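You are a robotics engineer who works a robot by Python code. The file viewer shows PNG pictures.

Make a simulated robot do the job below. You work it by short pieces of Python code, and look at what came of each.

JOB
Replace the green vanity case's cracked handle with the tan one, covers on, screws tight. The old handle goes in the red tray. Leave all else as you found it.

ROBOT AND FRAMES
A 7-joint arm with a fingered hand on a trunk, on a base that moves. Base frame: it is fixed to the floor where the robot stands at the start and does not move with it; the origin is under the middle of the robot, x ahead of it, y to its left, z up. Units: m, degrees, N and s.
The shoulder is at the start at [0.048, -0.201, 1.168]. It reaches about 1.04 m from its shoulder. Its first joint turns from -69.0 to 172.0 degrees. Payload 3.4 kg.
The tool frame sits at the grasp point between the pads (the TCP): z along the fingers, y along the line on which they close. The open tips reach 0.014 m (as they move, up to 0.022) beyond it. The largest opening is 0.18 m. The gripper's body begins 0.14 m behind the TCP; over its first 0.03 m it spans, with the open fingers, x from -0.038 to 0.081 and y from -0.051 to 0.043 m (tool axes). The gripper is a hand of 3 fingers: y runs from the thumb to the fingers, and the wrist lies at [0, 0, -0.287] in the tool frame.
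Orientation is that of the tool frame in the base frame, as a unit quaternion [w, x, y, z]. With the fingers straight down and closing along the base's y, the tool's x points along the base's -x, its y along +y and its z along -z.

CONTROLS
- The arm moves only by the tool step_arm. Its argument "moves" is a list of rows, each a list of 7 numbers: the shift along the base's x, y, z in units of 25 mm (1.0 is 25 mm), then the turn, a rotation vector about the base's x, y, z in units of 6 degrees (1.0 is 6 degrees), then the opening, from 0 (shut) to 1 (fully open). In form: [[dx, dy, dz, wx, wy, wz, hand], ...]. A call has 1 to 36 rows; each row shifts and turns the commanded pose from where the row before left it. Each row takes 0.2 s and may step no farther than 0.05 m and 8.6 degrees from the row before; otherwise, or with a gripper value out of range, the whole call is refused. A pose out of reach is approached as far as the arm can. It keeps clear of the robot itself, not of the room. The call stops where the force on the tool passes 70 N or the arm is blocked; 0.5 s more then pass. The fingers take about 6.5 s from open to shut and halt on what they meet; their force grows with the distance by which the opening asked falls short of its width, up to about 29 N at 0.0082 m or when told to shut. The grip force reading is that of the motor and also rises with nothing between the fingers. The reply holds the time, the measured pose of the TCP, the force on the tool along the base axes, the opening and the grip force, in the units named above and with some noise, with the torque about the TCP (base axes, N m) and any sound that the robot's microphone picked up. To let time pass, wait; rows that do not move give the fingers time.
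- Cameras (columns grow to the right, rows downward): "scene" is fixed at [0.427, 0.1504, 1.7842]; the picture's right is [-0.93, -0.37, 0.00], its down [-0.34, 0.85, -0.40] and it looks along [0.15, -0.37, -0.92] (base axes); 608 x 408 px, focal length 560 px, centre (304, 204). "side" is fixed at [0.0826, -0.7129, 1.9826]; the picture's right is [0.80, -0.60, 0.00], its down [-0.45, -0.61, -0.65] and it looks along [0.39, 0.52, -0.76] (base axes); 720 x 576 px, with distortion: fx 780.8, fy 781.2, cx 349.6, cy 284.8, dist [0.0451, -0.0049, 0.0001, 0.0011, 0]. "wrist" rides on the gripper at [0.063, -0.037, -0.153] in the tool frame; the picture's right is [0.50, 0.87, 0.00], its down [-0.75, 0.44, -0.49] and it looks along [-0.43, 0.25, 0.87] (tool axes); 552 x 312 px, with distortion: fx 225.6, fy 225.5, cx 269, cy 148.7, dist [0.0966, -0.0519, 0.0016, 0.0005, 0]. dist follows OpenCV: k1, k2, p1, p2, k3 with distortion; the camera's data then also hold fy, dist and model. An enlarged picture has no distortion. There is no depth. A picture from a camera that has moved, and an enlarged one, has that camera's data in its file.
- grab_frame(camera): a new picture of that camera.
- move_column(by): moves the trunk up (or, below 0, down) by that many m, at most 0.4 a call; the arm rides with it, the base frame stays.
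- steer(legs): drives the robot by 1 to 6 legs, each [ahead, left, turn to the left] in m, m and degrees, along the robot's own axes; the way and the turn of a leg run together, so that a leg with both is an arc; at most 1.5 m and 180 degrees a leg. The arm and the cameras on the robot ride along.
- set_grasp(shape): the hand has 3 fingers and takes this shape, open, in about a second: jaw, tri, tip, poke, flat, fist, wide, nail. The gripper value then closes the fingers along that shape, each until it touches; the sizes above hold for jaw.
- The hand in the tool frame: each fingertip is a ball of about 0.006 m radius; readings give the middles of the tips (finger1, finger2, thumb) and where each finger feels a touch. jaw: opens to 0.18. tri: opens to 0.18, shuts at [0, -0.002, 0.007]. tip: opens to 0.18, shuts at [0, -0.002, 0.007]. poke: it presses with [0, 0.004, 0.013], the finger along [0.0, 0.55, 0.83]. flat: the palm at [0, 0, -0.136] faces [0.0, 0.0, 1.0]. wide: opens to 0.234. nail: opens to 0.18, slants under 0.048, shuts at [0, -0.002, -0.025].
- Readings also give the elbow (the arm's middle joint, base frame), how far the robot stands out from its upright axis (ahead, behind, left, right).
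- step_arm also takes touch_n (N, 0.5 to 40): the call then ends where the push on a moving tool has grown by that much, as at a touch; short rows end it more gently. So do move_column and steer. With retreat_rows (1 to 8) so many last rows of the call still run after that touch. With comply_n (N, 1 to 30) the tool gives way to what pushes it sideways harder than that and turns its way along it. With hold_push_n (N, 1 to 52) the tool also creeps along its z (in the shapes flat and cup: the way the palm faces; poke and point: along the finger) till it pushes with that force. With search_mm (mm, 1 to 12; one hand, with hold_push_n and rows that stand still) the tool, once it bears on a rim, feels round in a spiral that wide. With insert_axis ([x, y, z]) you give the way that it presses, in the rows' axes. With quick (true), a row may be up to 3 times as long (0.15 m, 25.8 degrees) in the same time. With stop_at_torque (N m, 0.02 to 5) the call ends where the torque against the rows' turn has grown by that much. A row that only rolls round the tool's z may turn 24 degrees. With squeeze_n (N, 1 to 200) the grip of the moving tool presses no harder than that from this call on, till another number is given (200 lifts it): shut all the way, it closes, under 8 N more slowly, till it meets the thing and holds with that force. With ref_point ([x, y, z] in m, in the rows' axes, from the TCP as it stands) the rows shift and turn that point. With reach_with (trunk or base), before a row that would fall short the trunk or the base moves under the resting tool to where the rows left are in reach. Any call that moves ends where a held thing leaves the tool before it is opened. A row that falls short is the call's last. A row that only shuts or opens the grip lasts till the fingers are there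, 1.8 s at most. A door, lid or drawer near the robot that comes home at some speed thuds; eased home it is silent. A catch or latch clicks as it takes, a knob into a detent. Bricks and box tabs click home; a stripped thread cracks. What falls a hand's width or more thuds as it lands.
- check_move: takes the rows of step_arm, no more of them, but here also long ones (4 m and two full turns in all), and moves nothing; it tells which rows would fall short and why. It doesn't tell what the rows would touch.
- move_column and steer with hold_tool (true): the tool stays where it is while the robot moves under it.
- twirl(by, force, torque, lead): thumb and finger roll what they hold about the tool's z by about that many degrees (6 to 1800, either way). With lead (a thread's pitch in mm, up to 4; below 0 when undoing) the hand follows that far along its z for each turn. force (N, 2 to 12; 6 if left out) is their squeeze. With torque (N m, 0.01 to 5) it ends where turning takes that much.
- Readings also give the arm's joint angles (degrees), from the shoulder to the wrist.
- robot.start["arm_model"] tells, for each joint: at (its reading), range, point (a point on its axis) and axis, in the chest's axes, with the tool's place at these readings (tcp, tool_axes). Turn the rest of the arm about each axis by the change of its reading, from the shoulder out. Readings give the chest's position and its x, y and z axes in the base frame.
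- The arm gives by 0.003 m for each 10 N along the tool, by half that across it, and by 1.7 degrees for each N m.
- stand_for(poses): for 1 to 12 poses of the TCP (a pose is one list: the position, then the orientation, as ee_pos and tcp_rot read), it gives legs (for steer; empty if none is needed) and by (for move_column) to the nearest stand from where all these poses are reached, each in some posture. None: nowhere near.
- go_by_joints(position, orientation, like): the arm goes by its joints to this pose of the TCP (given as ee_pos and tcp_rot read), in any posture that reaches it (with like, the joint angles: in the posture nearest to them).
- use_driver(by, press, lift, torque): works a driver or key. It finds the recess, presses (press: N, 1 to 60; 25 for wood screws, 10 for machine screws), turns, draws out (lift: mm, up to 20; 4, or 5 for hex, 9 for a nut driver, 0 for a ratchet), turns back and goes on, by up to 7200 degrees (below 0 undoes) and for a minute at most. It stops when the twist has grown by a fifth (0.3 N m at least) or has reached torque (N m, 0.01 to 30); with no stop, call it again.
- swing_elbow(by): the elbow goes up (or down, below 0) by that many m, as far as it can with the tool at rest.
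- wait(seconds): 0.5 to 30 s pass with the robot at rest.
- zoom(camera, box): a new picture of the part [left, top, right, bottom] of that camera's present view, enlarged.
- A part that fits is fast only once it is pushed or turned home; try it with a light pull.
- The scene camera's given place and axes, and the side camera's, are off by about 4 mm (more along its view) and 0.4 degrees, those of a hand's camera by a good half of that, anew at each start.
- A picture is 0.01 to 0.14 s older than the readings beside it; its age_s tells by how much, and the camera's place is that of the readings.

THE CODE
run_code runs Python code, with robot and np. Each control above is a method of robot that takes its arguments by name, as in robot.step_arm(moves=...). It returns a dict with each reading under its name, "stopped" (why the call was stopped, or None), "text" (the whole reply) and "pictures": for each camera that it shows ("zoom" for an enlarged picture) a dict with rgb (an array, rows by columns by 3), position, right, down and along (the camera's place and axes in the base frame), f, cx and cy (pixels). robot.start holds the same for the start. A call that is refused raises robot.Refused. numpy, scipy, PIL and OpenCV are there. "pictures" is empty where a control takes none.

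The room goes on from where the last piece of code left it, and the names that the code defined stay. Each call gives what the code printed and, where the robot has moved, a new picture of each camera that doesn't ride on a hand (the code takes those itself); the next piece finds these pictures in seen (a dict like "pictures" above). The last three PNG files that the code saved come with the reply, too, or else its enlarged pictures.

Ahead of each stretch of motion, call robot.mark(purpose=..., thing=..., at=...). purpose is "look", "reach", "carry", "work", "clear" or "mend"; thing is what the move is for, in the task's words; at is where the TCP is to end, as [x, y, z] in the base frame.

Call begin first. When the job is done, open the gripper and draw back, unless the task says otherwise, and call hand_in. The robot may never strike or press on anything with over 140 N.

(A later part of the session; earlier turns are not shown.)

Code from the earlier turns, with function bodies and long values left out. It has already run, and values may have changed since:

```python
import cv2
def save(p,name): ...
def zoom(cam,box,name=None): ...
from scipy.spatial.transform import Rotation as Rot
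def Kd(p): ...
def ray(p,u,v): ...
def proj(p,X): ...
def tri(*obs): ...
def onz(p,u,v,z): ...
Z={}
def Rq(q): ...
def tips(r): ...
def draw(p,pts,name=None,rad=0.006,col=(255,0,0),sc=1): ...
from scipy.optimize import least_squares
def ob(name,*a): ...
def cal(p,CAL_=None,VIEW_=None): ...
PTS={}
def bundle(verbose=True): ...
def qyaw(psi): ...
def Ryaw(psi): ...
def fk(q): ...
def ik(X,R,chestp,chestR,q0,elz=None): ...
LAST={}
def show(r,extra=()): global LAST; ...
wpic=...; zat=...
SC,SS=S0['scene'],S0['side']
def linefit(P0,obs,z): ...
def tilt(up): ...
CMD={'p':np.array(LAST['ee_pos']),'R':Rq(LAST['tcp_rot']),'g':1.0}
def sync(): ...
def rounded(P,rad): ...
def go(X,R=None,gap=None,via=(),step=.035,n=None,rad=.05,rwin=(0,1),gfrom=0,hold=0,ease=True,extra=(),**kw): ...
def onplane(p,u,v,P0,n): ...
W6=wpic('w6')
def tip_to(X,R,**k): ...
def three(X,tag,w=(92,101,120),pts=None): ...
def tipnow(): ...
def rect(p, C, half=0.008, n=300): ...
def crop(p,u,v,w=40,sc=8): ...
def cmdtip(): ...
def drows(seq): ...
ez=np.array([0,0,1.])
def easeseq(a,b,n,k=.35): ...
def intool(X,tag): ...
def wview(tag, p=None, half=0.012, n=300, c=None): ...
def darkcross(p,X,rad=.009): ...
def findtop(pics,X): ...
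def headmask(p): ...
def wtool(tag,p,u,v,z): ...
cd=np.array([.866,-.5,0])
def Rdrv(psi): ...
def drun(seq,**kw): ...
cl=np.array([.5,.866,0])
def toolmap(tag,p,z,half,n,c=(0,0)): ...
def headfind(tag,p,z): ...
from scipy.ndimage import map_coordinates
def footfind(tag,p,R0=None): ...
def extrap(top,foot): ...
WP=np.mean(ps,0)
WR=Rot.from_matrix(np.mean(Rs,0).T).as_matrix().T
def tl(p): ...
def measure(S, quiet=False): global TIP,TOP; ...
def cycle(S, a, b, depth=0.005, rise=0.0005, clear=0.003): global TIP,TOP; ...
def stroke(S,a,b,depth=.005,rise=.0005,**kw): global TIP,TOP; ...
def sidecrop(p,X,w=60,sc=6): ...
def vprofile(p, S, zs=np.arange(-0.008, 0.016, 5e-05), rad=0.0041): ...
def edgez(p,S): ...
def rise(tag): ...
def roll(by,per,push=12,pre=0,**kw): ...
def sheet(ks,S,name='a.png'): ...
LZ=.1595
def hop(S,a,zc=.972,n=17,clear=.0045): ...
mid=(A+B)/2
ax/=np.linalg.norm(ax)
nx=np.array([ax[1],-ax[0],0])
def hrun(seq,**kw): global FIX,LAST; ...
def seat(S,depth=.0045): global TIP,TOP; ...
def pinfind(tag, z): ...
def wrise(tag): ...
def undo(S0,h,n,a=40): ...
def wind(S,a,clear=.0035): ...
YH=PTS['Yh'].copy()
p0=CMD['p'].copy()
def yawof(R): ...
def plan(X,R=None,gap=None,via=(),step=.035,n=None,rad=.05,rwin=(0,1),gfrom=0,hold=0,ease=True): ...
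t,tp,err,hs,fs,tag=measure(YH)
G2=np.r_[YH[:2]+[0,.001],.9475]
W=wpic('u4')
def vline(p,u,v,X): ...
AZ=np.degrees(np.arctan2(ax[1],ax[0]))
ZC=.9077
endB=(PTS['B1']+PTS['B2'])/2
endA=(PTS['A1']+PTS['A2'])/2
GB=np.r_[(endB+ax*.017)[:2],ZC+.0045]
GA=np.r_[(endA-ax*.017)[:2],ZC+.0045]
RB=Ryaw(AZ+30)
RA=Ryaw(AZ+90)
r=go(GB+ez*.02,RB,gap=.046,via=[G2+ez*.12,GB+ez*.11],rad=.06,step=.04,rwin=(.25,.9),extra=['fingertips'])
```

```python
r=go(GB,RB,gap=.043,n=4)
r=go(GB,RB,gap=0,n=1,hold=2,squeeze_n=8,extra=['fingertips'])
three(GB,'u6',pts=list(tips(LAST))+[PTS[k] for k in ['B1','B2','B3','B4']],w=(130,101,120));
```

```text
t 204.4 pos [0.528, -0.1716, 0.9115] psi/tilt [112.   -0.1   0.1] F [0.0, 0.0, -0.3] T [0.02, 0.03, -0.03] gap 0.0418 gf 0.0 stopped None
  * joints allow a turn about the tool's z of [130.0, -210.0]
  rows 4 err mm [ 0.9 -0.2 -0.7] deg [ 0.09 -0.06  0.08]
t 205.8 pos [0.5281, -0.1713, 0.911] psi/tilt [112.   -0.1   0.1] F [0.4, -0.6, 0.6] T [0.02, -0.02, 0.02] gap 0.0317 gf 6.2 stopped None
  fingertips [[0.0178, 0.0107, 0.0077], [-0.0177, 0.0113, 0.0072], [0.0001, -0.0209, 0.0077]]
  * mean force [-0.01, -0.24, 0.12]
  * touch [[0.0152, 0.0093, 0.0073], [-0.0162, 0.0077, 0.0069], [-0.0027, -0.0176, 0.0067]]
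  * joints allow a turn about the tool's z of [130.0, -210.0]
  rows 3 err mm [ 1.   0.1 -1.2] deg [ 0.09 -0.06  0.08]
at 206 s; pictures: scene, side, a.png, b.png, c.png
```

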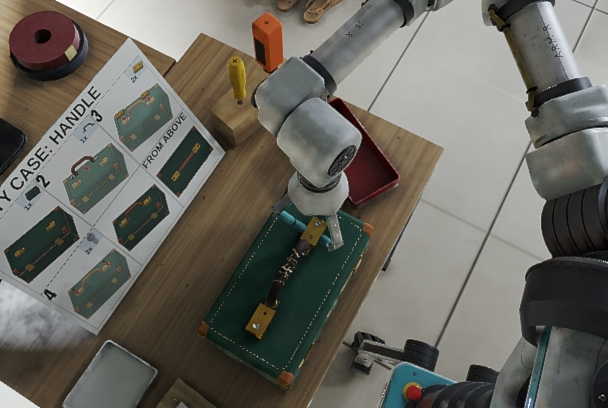

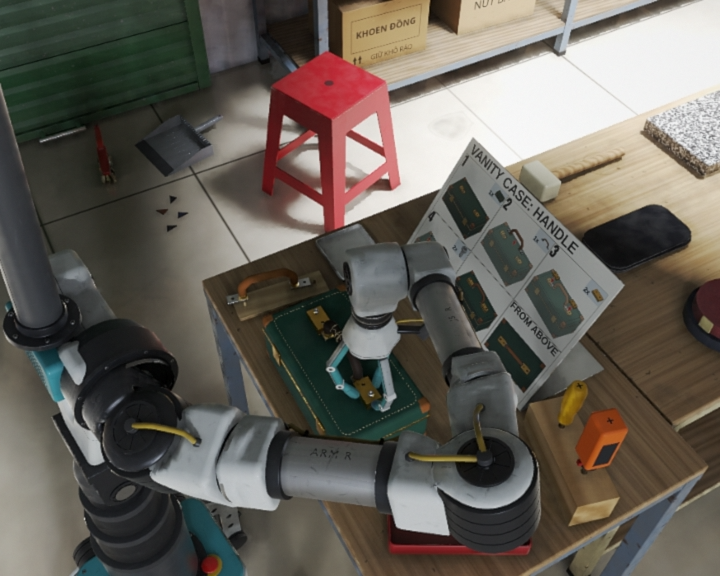

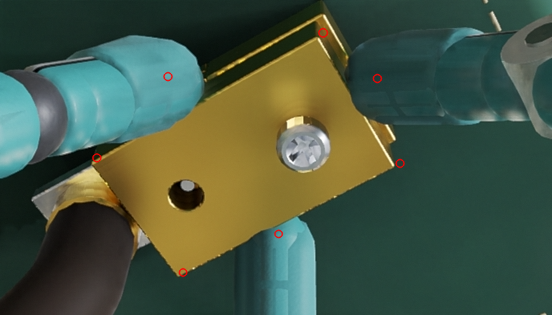

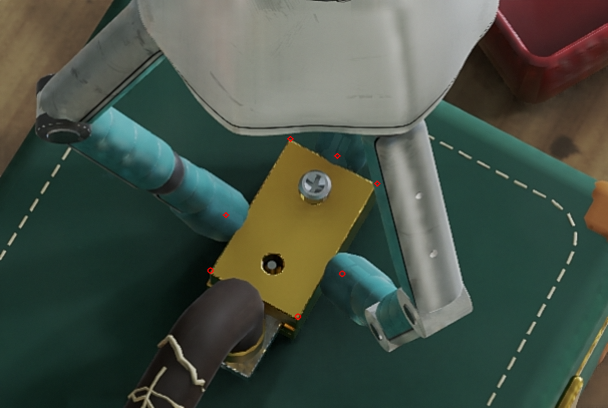

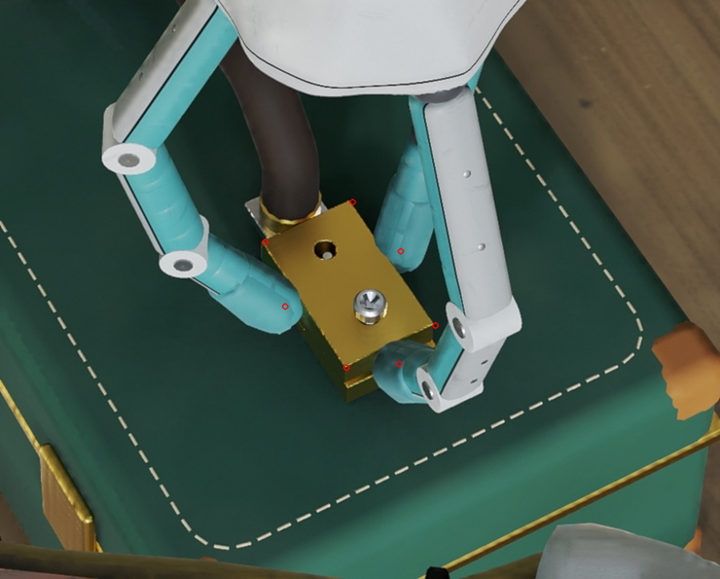

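```python
PB=GB-nx*.05-ax*.01;PB[2]=GB[2]-.0092
robot.mark(purpose='carry',thing='right cover, to rest on the lid',at=[float(x) for x in PB])
r=go(GB+ez*.016,RB,n=5,touch_n=4,extra=['fingertips'])
three(GB,'u7',w=(130,101,120));
```

```text
t 207.2 pos [0.5276, -0.1715, 0.9261] psi/tilt [112.   -0.2   0. ] F [0.7, -0.8, -2.3] T [-0.04, 0.02, -0.01] gap 0.0316 gf 8.2 stopped None
  fingertips [[0.0173, 0.0096, 0.0064], [-0.0177, 0.0113, 0.0072], [0.0003, -0.0194, 0.0065]]
  * touch [[0.0136, 0.008, 0.0064], [-0.0159, 0.0063, 0.0068], [-0.002, -0.017, 0.0072]]
  * joints allow a turn about the tool's z of [130.0, -210.0]
  rows 5 err mm [ 0.5 -0.1 -2.1] deg [ 0.03 -0.16  0.08]
at 207 s; pictures: scene, side, a.png, b.png, c.png
```

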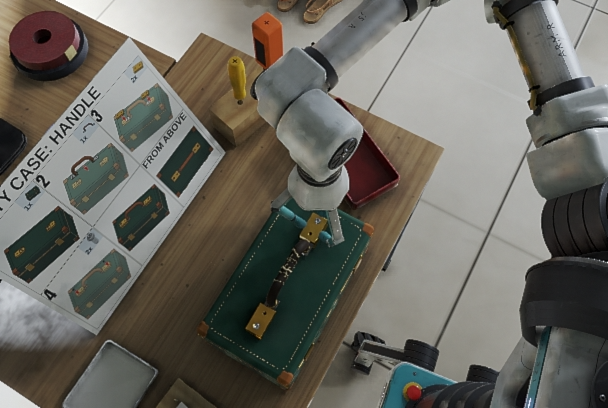

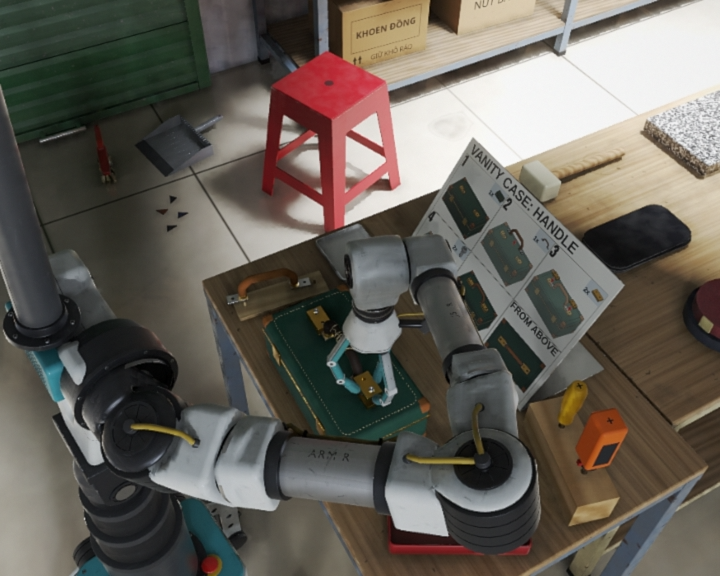

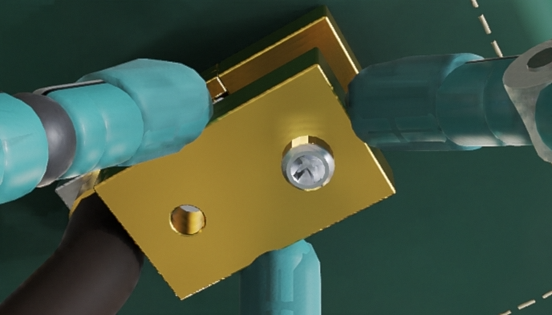

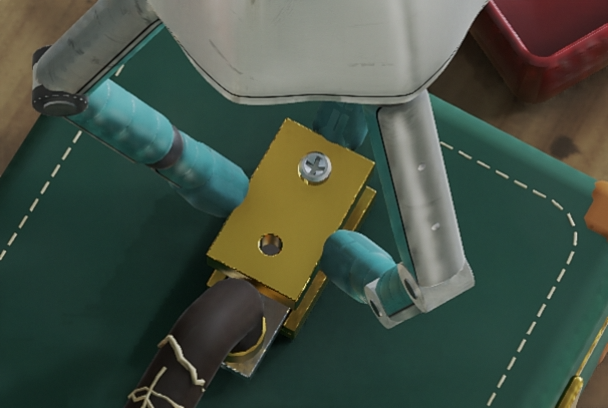

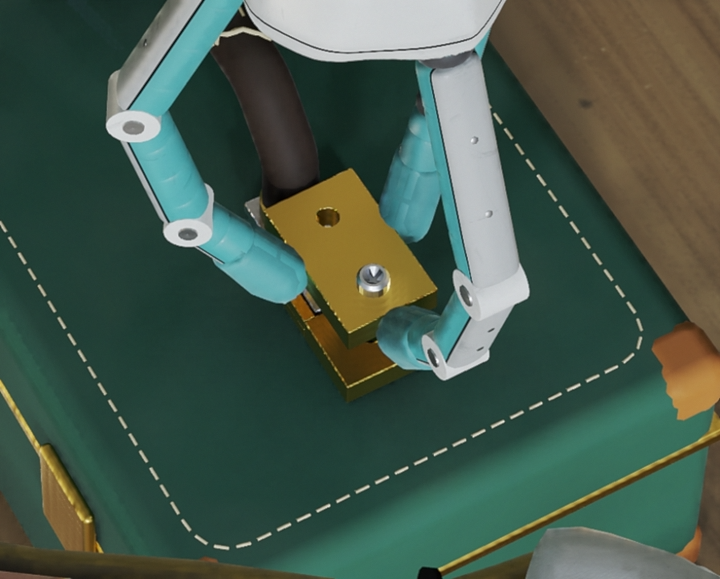

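```python
CW,CLn=.0277,.0453
def coverfit(obs,C0,yaw0,flat=None):
    # cover frame: origin at the middle of the top face, +y toward the screw end; corners 1:(-,+) 2:(+,+) 3:(+,-) 4:(-,-); h: pin hole
    M={1:[-CW/2,CLn/2,0],2:[CW/2,CLn/2,0],3:[CW/2,-CLn/2,0],4:[-CW/2,-CLn/2,0],'h':[0,-.0121,0]}
    def pose(x):
        if flat is not None: return np.r_[x[:2],flat],Rot.from_euler('z',x[5])
        return x[:3],Rot.from_rotvec([x[3],x[4],0])*Rot.from_euler('z',x[5])
    def f(x):
        c,R=pose(x);return np.concatenate([proj(cal(p),c+R.apply(M[k]))[0]-[u,v] for p,k,u,v in obs])
    s=least_squares(f,np.r_[C0,0,0,np.radians(yaw0-90)],x_scale=[1e-3]*3+[1e-2]*3);c,R=pose(s.x)
    print('cover centre',c,'tilt xy',np.degrees(s.x[3:5]).round(1),'screw end az',round(np.degrees(s.x[5])+90,1),'rms',np.sqrt(np.mean(s.fun**2)).round(1));return c,R
w,c,s=Z['u5'];cB0,RB0=coverfit([(c,1,290.5,138),(c,2,377,184),(c,3,299,317.5),(c,4,210.5,271),(s,2,346.5,367),(s,4,353,202.5),(s,'h',328,250),(c,'h',272.5,262)],GB,262)
w,c,s=Z['u7'];c7,R7=coverfit([(c,1,287.5,118),(c,2,374,162),(c,3,294,300),(c,4,205,252),(s,2,347,336),(s,4,350.5,168),(s,3,262,208),(s,1,438,290),(s,'h',327.5,217),(c,'h',270,244)],GB,262)
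print('in tool',intool(c7,'u7'))
coverfit([(w,1,318.5,64),(w,2,396,191.5),(w,3,181,300),(w,4,94,188),(w,'h',188,220)],GB,262)
print((PTS['B1']+PTS['B2']+PTS['B3']+PTS['B4'])/4)
```

```text
cover centre [ 0.5279 -0.1658  0.9076] tilt xy [-0.2 -0.3] screw end az 262.0 rms 0.6
cover centre [ 0.5286 -0.165   0.9229] tilt xy [ 0.4 -0.9] screw end az 262.5 rms 1.5
in tool [-0.0056 -0.0034  0.0032]
cover centre [ 0.5294 -0.1666  0.9233] tilt xy [-0.  -1.4] screw end az 262.2 rms 0.3
[ 0.528  -0.1658  0.9078]
at 207 s; pictures: none, as the robot has not moved
```

```python
PB[2]=.9075
r=go(PB,RB,via=[np.r_[(GB-nx*.012-ax*.005)[:2],.9295],np.r_[PB[:2],.9295]],rad=.015,step=.016)
def touch(X,R,n,tn=2.5,**k):
    r=go(X,R,n=n,ease=False,touch_n=tn,**k)
    if r['stopped']: CMD['p']=np.r_[np.array(X)[:2],r['ee_pos'][2]];CMD['R']=R
    return r
r=touch(np.r_[PB[:2],.9005],RB,5)
three(PB,'u8',w=(130,101,120));
```

```text
t 209.0 pos [0.4768, -0.1755, 0.9057] psi/tilt [112.   -0.1   0.1] F [0.5, -0.3, -0.5] T [0.02, 0.0, 0.0] gap 0.0316 gf 8.1 stopped None
  * touch [[0.0127, 0.008, 0.0065], [-0.017, 0.0068, 0.0071], [-0.0023, -0.0167, 0.0069]]
  * joints allow a turn about the tool's z of [120.0, -220.0]
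  rows 7 err mm [ 0.6 -1.2 -1.8] deg [ 0.09 -0.06  0.08]
t 210.2 pos [0.4769, -0.174, 0.9046] psi/tilt [112.   -0.1   0.1] F [-0.9, 0.7, -0.8] T [-0.03, 0.03, 0.03] gap 0.0316 gf 8.3 stopped stopped in row 3: the force on the tool changed by as much as was asked; the commanded pose now lies on the row's line, as far along as the tool got
  * touch [[0.0142, 0.0083, 0.0055], [-0.0155, 0.0074, 0.0072], [-0.0023, -0.0173, 0.0065]]
  * joints allow a turn about the tool's z of [120.0, -220.0]
  * stopped in row 3 the force on the tool changed by as much as was asked; the commanded pose now lies on the row's line, as far along as the tool got
  rows 5 err mm [0.7 0.3 4.1] deg [ 0.09 -0.06  0.08]
at 210 s; pictures: scene, side, a.png, b.png, c.png
```

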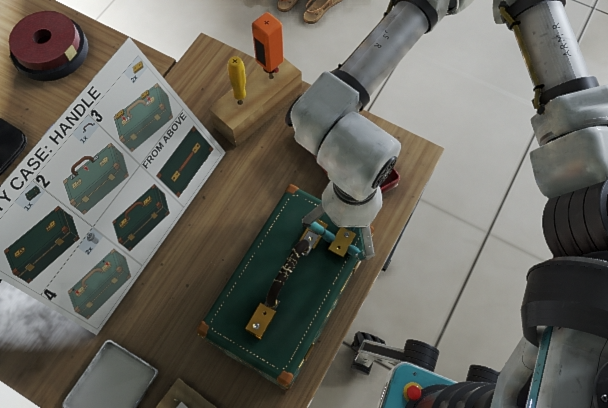

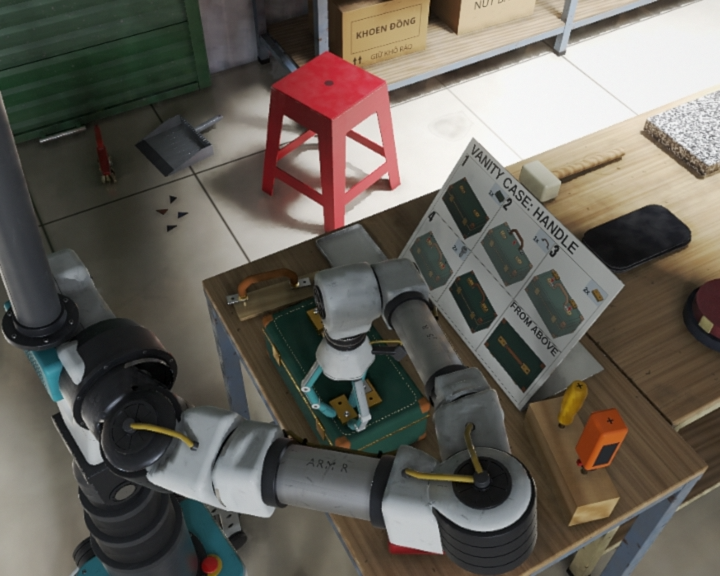

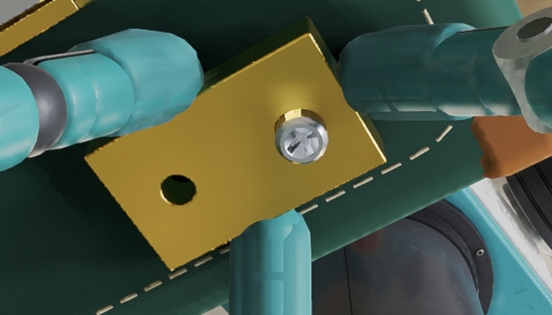

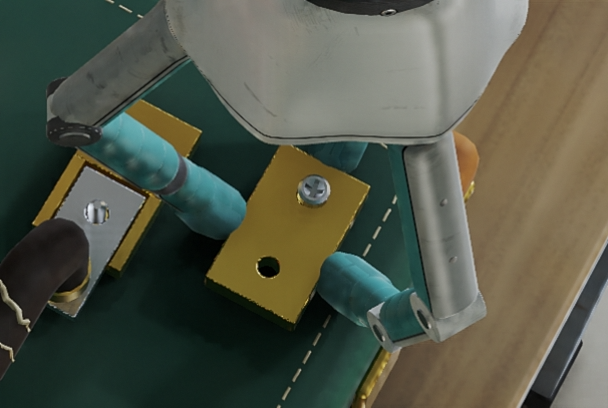

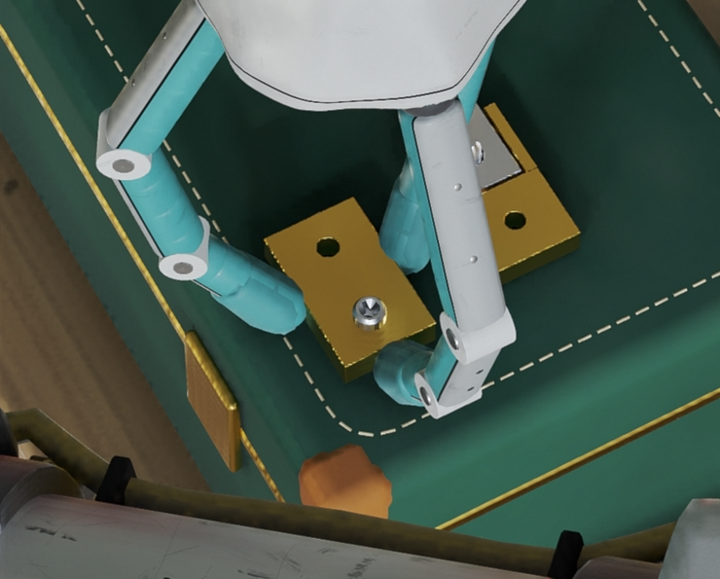

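```python
r=go(np.r_[PB[:2],.9028],RB,n=1)
robot.mark(purpose='clear',thing='right cover',at=[float(PB[0]),float(PB[1]),0.95])
r=go(np.r_[PB[:2],.9028],RB,gap=.043,n=1)
three(PB,'u9',w=(130,101,120))
robot.mark(purpose='reach',thing='left cover',at=[float(x) for x in GA])
r=go(GA+ez*.02,RA,gap=.046,gfrom=.3,via=[np.r_[PB[:2],1.0],np.r_[GA[:2],1.0]],rad=.05,step=.035,rwin=(.2,.85))
three(GA,'u10',pts=list(tips(LAST))+[PTS[k] for k in ['A1','A2','A3']],w=(130,101,120))
Z['pB']=zat(SC,PB+nx*.025,120,'c.png')
```

```text
t 210.7 pos [0.4765, -0.1737, 0.9044] psi/tilt [112.   -0.1   0.1] F [0.2, -0.6, 2.2] T [-0.06, 0.01, 0.02] gap 0.0313 gf 7.9 stopped None
  * touch [[0.0153, 0.0086, 0.0087], [-0.016, 0.0075, 0.0067], [-0.0023, -0.017, 0.007]]
  * joints allow a turn about the tool's z of [120.0, -220.0]
  rows 1 err mm [0.3 0.6 1.6] deg [ 0.09 -0.06  0.08]
t 212.3 pos [0.4771, -0.1725, 0.904] psi/tilt [112.   -0.1   0.1] F [0.8, 0.4, 3.2] T [-0.04, 0.06, 0.0] gap 0.0446 gf 0.2 stopped None
  * mean force [0.49, -0.73, 4.15]
  * touch [[0.0229, 0.0126, 0.0137], [-0.0232, 0.0139, 0.0134], None]
  * joints allow a turn about the tool's z of [120.0, -220.0]
  rows 1 err mm [0.9 1.8 1.2] deg [ 0.09 -0.06  0.08]
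t 216.0 pos [0.555, 0.0087, 0.9331] psi/tilt [171.7   0.1   0.1] F [1.1, -0.6, 0.1] T [0.01, 0.02, -0.02] gap 0.0458 gf 0.0 stopped None
  * joints allow a turn about the tool's z of [200.0, -170.0]
  rows 16 err mm [ 1.9 -1.8  0.9] deg [ 0.12  0.11 -0.19]
at 216 s; pictures: scene, side, a.png, b.png, c.png
```

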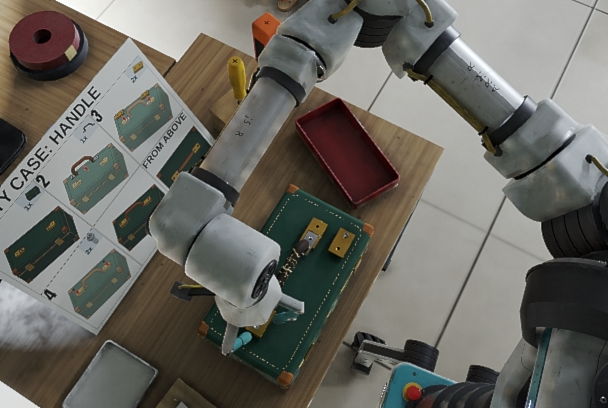

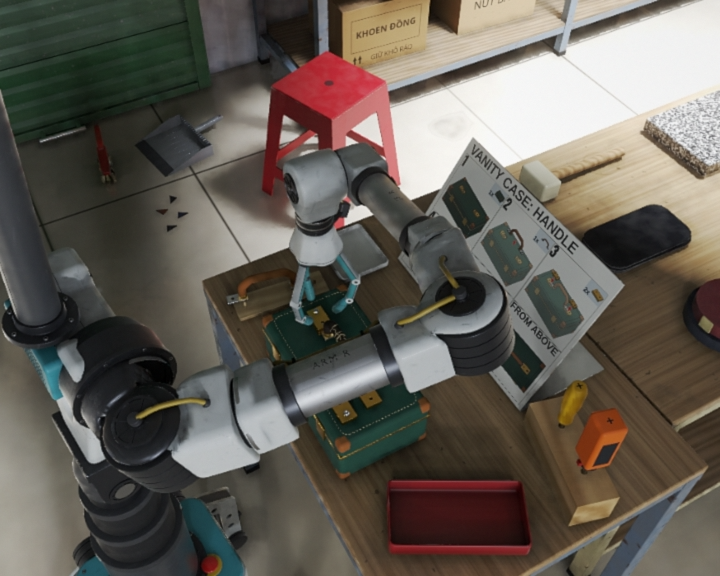

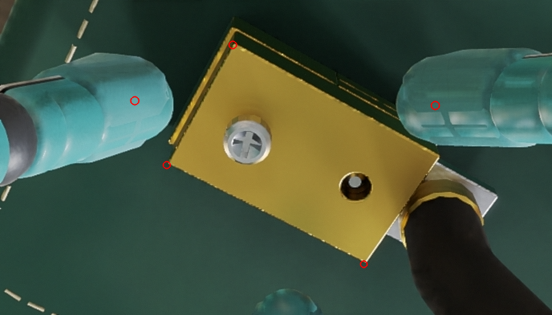

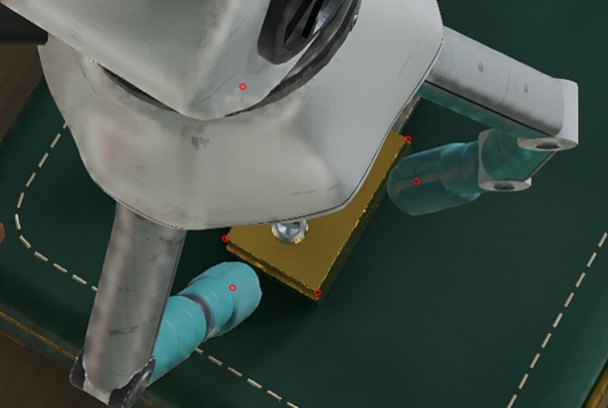

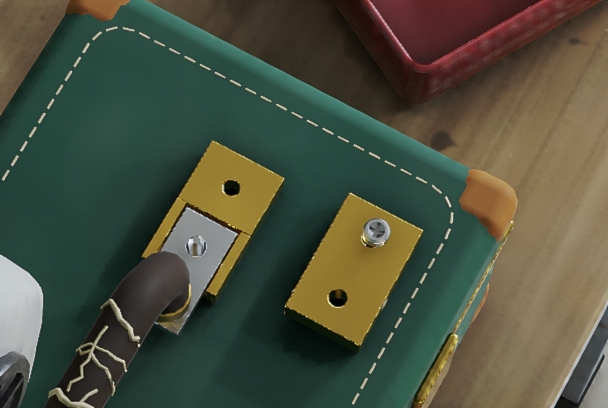

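```python
def truepose(p):
    # TCP pose that belongs to a wrist picture's camera data
    R=Rot.from_matrix(np.stack([p['right'],p['down'],p['along']],1)@WR);return p['position']-R.apply(WP),R
w=Z['u10'][0];cA,RcA=coverfit([(w,1,234,42),(w,2,171,163),(w,3,364.5,262),(w,4,439,156),(w,'h',355.5,186)],GA,82,flat=ZC)
Pw,Rw=truepose(w);want=cA+RcA.apply([0,CLn/2-.0165,0]);d=(want-Pw)[:2];print(Pw,d)
CMD['p'][:2]=GA[:2]-d
r=go(GA-ez*.0008,RA,gap=.043,n=4)
r=go(GA-ez*.0008,RA,gap=0,n=1,hold=2,squeeze_n=8,extra=['fingertips'])
assert r['finger_gap']>.028 and all(t is not None for t in r['touch'])
PA=GA-nx*.05+ax*.01;PA[2]=.9075
robot.mark(purpose='carry',thing='left cover, to rest on the lid',at=[float(PA[0]),float(PA[1]),0.904])
r=go(GA+ez*.016+ax*.001,RA,n=5,touch_n=4,extra=['fingertips'])
three(GA,'u11',w=(130,101,120));
```

```text
cover centre [0.5511 0.0043 0.9077] tilt xy [0. 0.] screw end az 86.4 rms 83.7
[0.5551 0.009  0.9328] [-0.0036  0.0014]
t 217.2 pos [0.5498, 0.0118, 0.9123] psi/tilt [171.7   0.1   0.1] F [0.2, 0.6, 0.4] T [-0.02, -0.01, 0.0] gap 0.0413 gf 0.0 stopped None
  * joints allow a turn about the tool's z of [190.0, -170.0]
  rows 4 err mm [-3.3  1.3  0.9] deg [ 0.12  0.11 -0.19]
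t 218.8 pos [0.5496, 0.0127, 0.9129] psi/tilt [171.9   0.2   0.2] F [1.1, 3.5, 0.1] T [0.05, -0.01, -0.02] gap 0.0266 gf 7.8 stopped None
  fingertips [[0.0216, 0.0113, 0.0068], [-0.0148, 0.0083, 0.0069], [0.0005, -0.0179, 0.0069]]
  * mean force [0.51, 1.7, 0.14]
  * touch [[0.0169, 0.0112, 0.0063], [-0.0107, 0.0068, 0.0069], [-0.0003, -0.0142, 0.0064]]
  * joints allow a turn about the tool's z of [190.0, -170.0]
  rows 3 err mm [-3.5  2.2  1.5] deg [ 0.24  0.21 -0.08]
Traceback (most recent call last):
  File "code61", line 10, in <module>
    assert r['finger_gap']>.028 and all(t is not None for t in r['touch'])
           ^^^^^^^^^^^^^^^^^^^^^^^^^^^^^^^^^^^^^^^^^^^^^^^^^^^^^^^^^^^^^^^
AssertionError
at 219 s; pictures: scene, side
```

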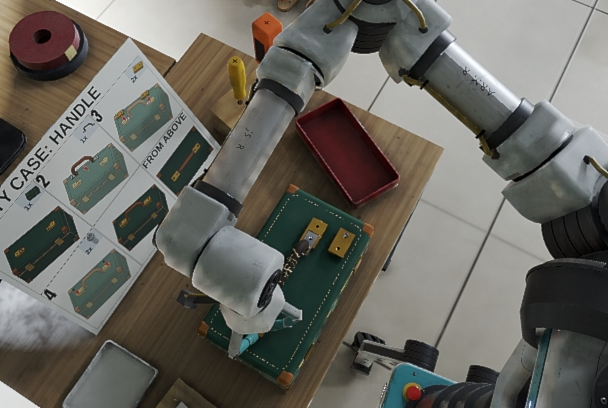

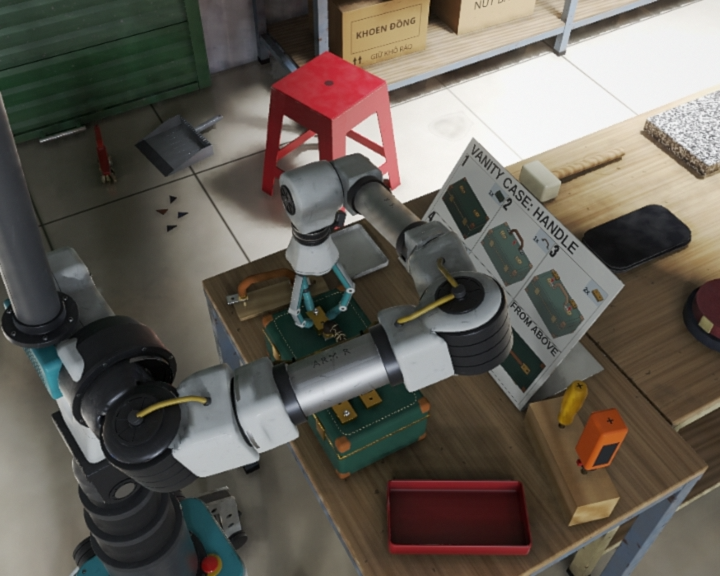

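```python
w=Z['u10'][0];cA,RcA=coverfit([(w,2,234,42),(w,1,171,163),(w,4,364.5,262),(w,3,439,156),(w,'h',355.5,186)],GA,82,flat=ZC)
three(GA,'u11',w=(130,101,120),pts=list(tips(LAST)));print(truepose(Z['u11'][0])[0])
```

```text
cover centre [0.5527 0.0045 0.9077] tilt xy [0. 0.] screw end az 81.9 rms 0.9
[0.5489 0.013  0.9122]
at 219 s; pictures: a.png, b.png, c.png
```

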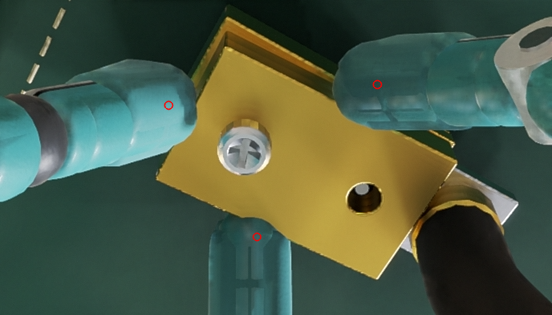

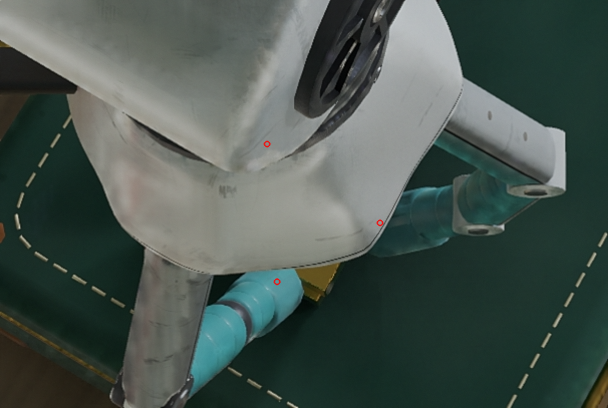

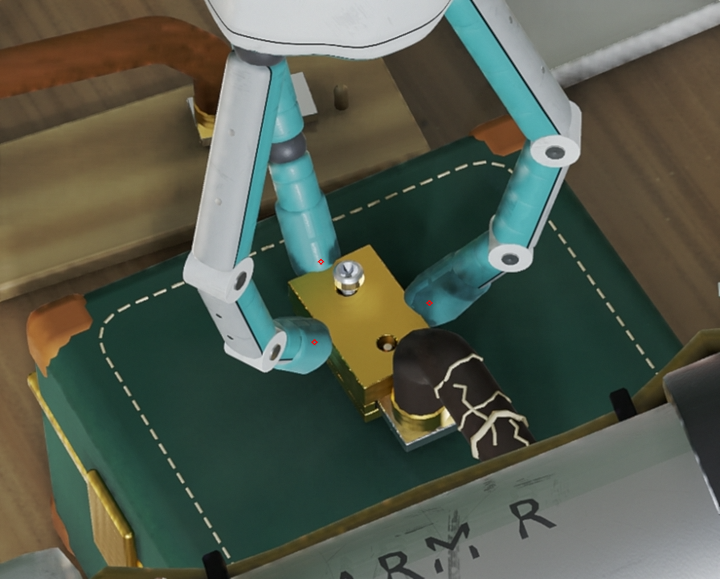

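```python
robot.mark(purpose='mend',thing='grip on the left cover',at=[float(x) for x in GA])
CMD['p']=np.array([.5495,.0120,.9120])
G=GA+[-.0005,0,-.0008]
r=go(G,RA,gap=.042,n=3)
r=go(G,RA,gap=0,n=1,hold=2,squeeze_n=8,extra=['fingertips'])
assert r['finger_gap']>.028 and all(t is not None for t in r['touch'])
PA=GA-nx*.05+ax*.01;PA[2]=.9075
robot.mark(purpose='carry',thing='left cover, to rest on the lid',at=[float(PA[0]),float(PA[1]),0.904])
r=go(G+ez*.016+ax*.001,RA,n=5,touch_n=4,extra=['fingertips'])
three(GA,'u12',w=(130,101,120));
```

```text
t 220.6 pos [0.5527, 0.0117, 0.9103] psi/tilt [171.7   0.1   0.1] F [0.3, -0.7, 0.6] T [-0.03, 0.01, 0.02] gap 0.0421 gf 0.1 stopped None
  * joints allow a turn about the tool's z of [190.0, -170.0]
  rows 3 err mm [ 0.1  1.2 -1.1] deg [ 0.12  0.11 -0.19]
t 222.1 pos [0.5525, 0.0115, 0.9096] psi/tilt [171.7   0.1   0.1] F [-0.3, 2.3, -0.3] T [0.0, 0.0, 0.01] gap 0.0304 gf 8.5 stopped None
  fingertips [[0.0177, 0.0088, 0.0066], [-0.0177, 0.0089, 0.0068], [0.0001, -0.0187, 0.0061]]
  * mean force [0.09, 0.91, -0.13]
  * touch [[0.0148, 0.0098, 0.0075], [-0.0136, 0.0093, 0.0068], [0.0001, -0.0144, 0.0057]]
  * joints allow a turn about the tool's z of [190.0, -170.0]
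  rows 3 err mm [-0.1  1.  -1.8] deg [ 0.12  0.11 -0.19]
t 223.6 pos [0.5544, 0.0124, 0.9272] psi/tilt [171.7   0.1   0.1] F [-0.2, 0.8, -1.1] T [0.03, -0.01, 0.01] gap 0.0287 gf 8.1 stopped None
  fingertips [[0.0172, 0.0095, 0.0061], [-0.0177, 0.0089, 0.0068], [0.0004, -0.0163, 0.0061]]
  * touch [[0.0143, 0.0089, 0.0058], [-0.0133, 0.009, 0.0075], [0.0001, -0.0119, 0.0056]]
  * joints allow a turn about the tool's z of [200.0, -170.0]
  rows 5 err mm [ 1.7  0.9 -0.2] deg [ 0.12  0.11 -0.19]
at 224 s; pictures: scene, side, a.png, b.png, c.png
```

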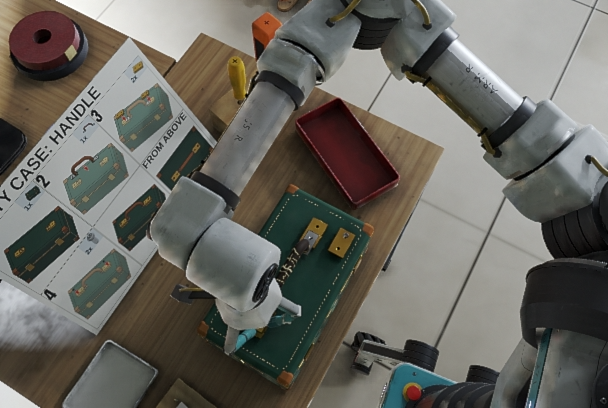

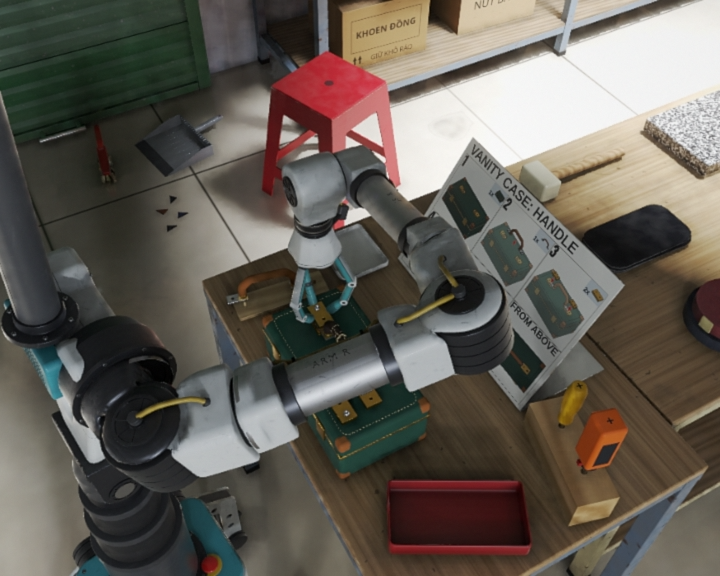

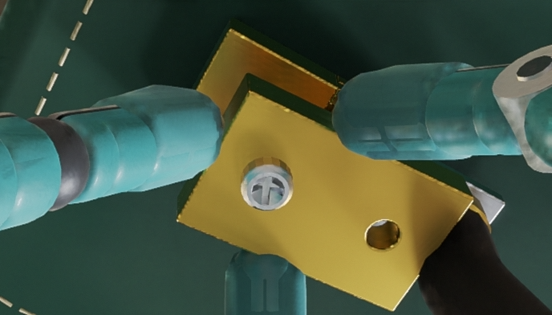

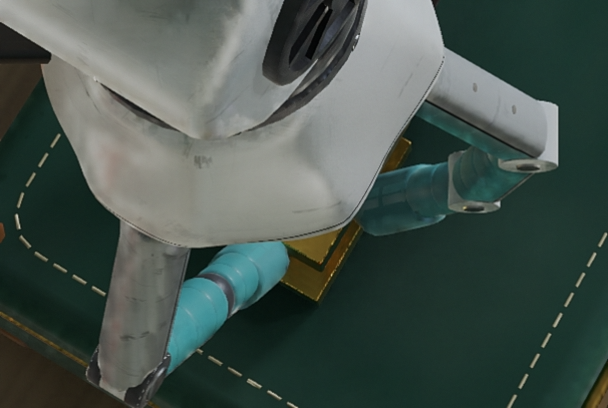

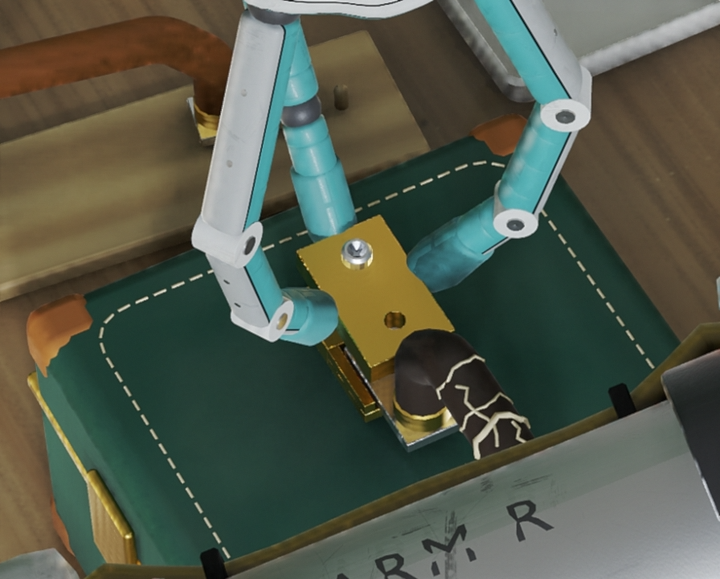

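```python
PA=GA-nx*.05+ax*.012;PA[2]=.9065
r=go(PA,RA,via=[np.r_[(GA-nx*.008+ax*.008)[:2],.929],np.r_[PA[:2],.929]],rad=.015,step=.016,extra=['fingertips'])
r=go(np.r_[PA[:2],.9035],RA,n=2)
robot.mark(purpose='clear',thing='left cover',at=[float(PA[0]),float(PA[1]),0.95])
r=go(np.r_[PA[:2],.9035],RA,gap=.043,n=1)
three(PA,'u13',w=(130,101,120))
print('bar axis',onplane(cal(Z['sC']),388,305,mid,nx),onplane(cal(Z['w0C']),300,243,mid,nx))
```

```text
t 225.5 pos [0.5061, 0.029, 0.9052] psi/tilt [171.7   0.1   0.1] F [-0.4, 0.8, -0.9] T [-0.05, 0.01, 0.02] gap 0.028 gf 8.0 stopped None
  fingertips [[0.018, 0.01, 0.0068], [-0.018, 0.011, 0.0068], [0.0004, -0.0163, 0.0061]]
  * touch [[0.014, 0.0095, 0.0066], [-0.0142, 0.0102, 0.0074], [0.0001, -0.0103, 0.006]]
  * joints allow a turn about the tool's z of [190.0, -180.0]
  rows 7 err mm [ 0.9 -0.4 -1.3] deg [ 0.12  0.11 -0.19]
t 226.3 pos [0.5054, 0.0304, 0.9048] psi/tilt [171.7   0.1   0.1] F [0.0, 0.5, 0.7] T [-0.03, 0.0, -0.03] gap 0.0273 gf 8.1 stopped None
  * touch [[0.0142, 0.0104, 0.0069], [-0.0137, 0.0099, 0.0078], [-0.0004, -0.0112, 0.007]]
  * joints allow a turn about the tool's z of [190.0, -180.0]
  rows 2 err mm [0.2 1.  1.3] deg [ 0.12  0.11 -0.19]
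t 228.0 pos [0.5051, 0.029, 0.9039] psi/tilt [171.7   0.1   0.1] F [0.2, 0.9, -1.1] T [0.0, -0.05, 0.0] gap 0.0406 gf 0.1 stopped None
  * mean force [0.23, 0.63, 2.29]
  * touch [[0.0146, 0.0112, 0.0062], None, None]
  * joints allow a turn about the tool's z of [190.0, -180.0]
  rows 1 err mm [-0.1 -0.4  0.4] deg [ 0.12  0.11 -0.19]
bar axis [ 0.539  -0.0886  0.9511] [ 0.5394 -0.0858  0.9458]
at 228 s; pictures: scene, side, a.png, b.png, c.png
```

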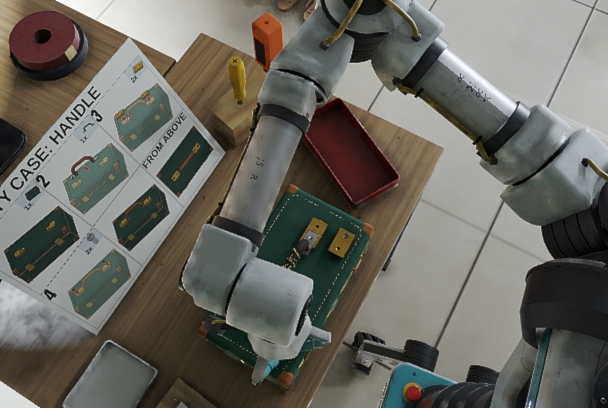

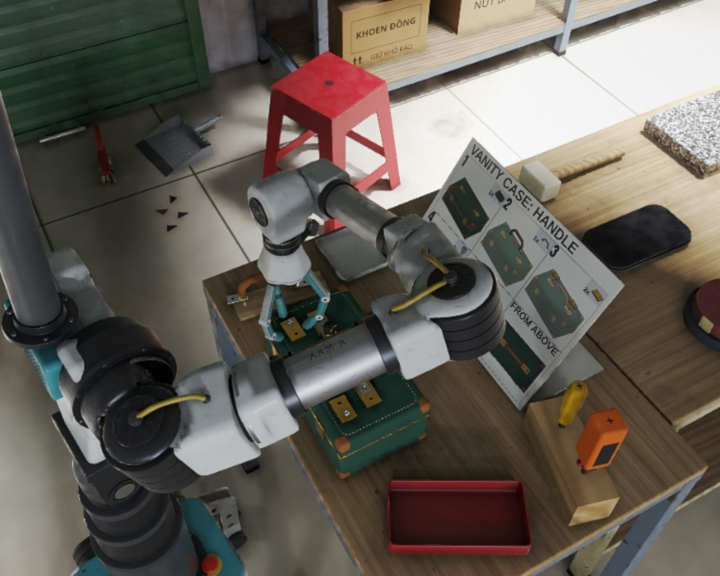

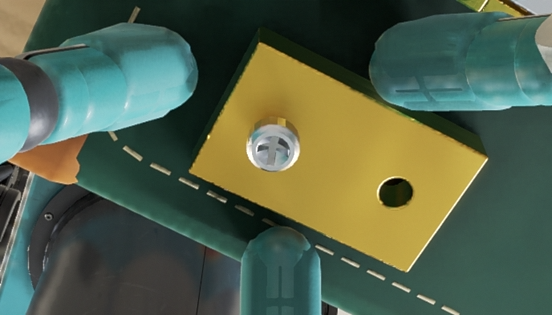

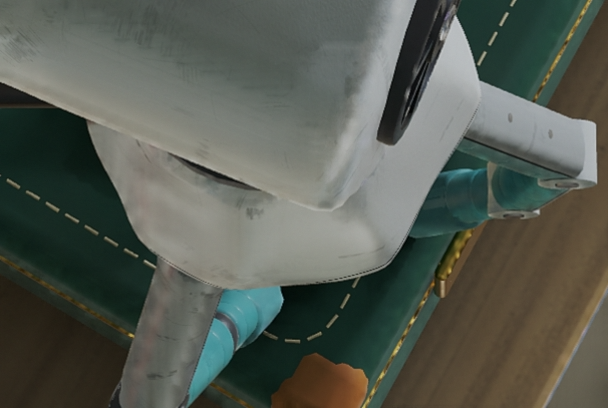

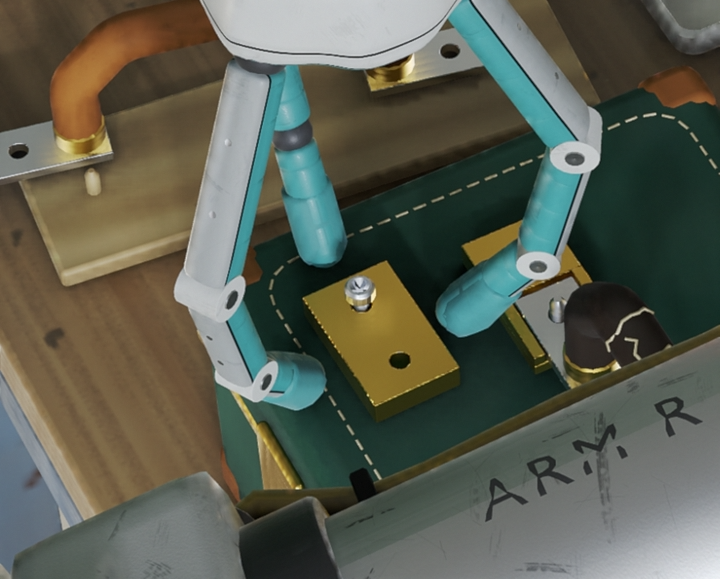

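```python
def barfit(p,C,d,maskf,zs=np.arange(-.03,.03,.0001)):
    # heights, in the handle's upright plane, of the bar's two outline edges
    out=[]
    for s in (-.02,-.01,0,.01,.02):
        uv=proj(cal(p),C+d*s+zs[:,None]*ez);g=np.stack([map_coordinates(p['rgb'][...,k].astype(float),[uv[:,1],uv[:,0]],order=1) for k in range(3)],1)
        k=zs[maskf(g)];out.append((k.min(),k.max()))
    v=cal(p)['position']-C;v=v-d*(v@d);c=np.hypot(*v[:2])/np.linalg.norm(v);o=np.array(out)
    return (C[2]+o.mean(1)).round(4),((o[:,1]-o[:,0])*c).round(4)
Cm=np.r_[mid[:2],.947]
print(barfit(Z['w0C'],Cm,ax,lambda g:g[:,0]>g[:,1]*.85,zs=np.arange(-.02,.02,.0001)))
print(barfit(Z['sC'],Cm,ax,lambda g:g[:,0]>g[:,1]*.85,zs=np.arange(-.04,.04,.0001)))
im=cv2.resize(W6['rgb'],None,fx=2,fy=2)
for dirn,off,col in [(cl,-cd*.004,(255,0,0)),(np.array([1,0,0.]),np.array([0,-.004,0]),(0,0,255))]:
    for s in (-1,1):
        u,v=proj(cal(tl(W6),VIEW_={}),off+dirn*s*.074+ez*.055)[0];cv2.circle(im,(int(2*u),int(2*v)),7,col,2)
        pts=proj(cal(tl(W6),VIEW_={}),[off+dirn*s*a+ez*b for a,b in [(0,.007),(.03,.007),(.05,.025),(.05,.055)]]);cv2.polylines(im,[(pts*2).astype(np.int32)],False,col,2)
save(im,'a.png')
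```

```text
(array([0.9483, 0.9483, 0.9483, 0.9483, 0.9484]), array([0.0242, 0.0242, 0.0242, 0.0238, 0.0241]))
(array([0.9411, 0.9435, 0.9421, 0.9418, 0.9399]), array([0.0164, 0.0172, 0.0164, 0.016 , 0.0167]))
at 228 s; pictures: a.png
```

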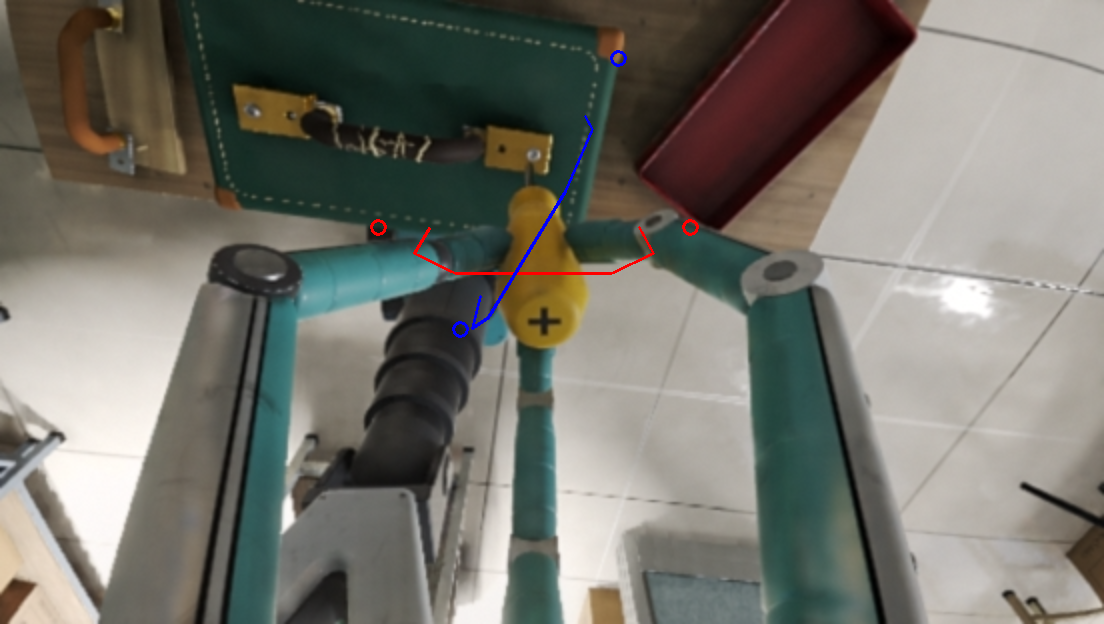

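```python
ZH=.9435;RH=Ryaw(AZ);GH=np.r_[(mid-nx*.0045)[:2],ZH+.006]
robot.mark(purpose='reach',thing='cracked handle',at=[float(x) for x in GH])
r=go(GH,RH,gap=.054,gfrom=.25,via=[np.r_[PA[:2],1.0],np.r_[GH[:2],1.005]],rad=.04,step=.03,rwin=(.15,.8),extra=['fingertips'])
three(GH,'u14',w=(260,130,140),pts=list(tips(LAST)));
```

```text
t 231.9 pos [0.5355, -0.0797, 0.9483] psi/tilt [81.7  0.1  0.2] F [1.3, -0.1, -0.5] T [0.02, -0.01, 0.01] gap 0.0527 gf 0.1 stopped None
  fingertips [[0.0296, 0.0165, 0.0077], [-0.0287, 0.0165, 0.0091], [0.0005, -0.0337, 0.0066]]
  * joints allow a turn about the tool's z of [100.0, -250.0]
  rows 17 err mm [-0.2  0.1 -1.2] deg [ 0.17  0.15 -0.21]
at 232 s; pictures: scene, side, a.png, b.png, c.png
```

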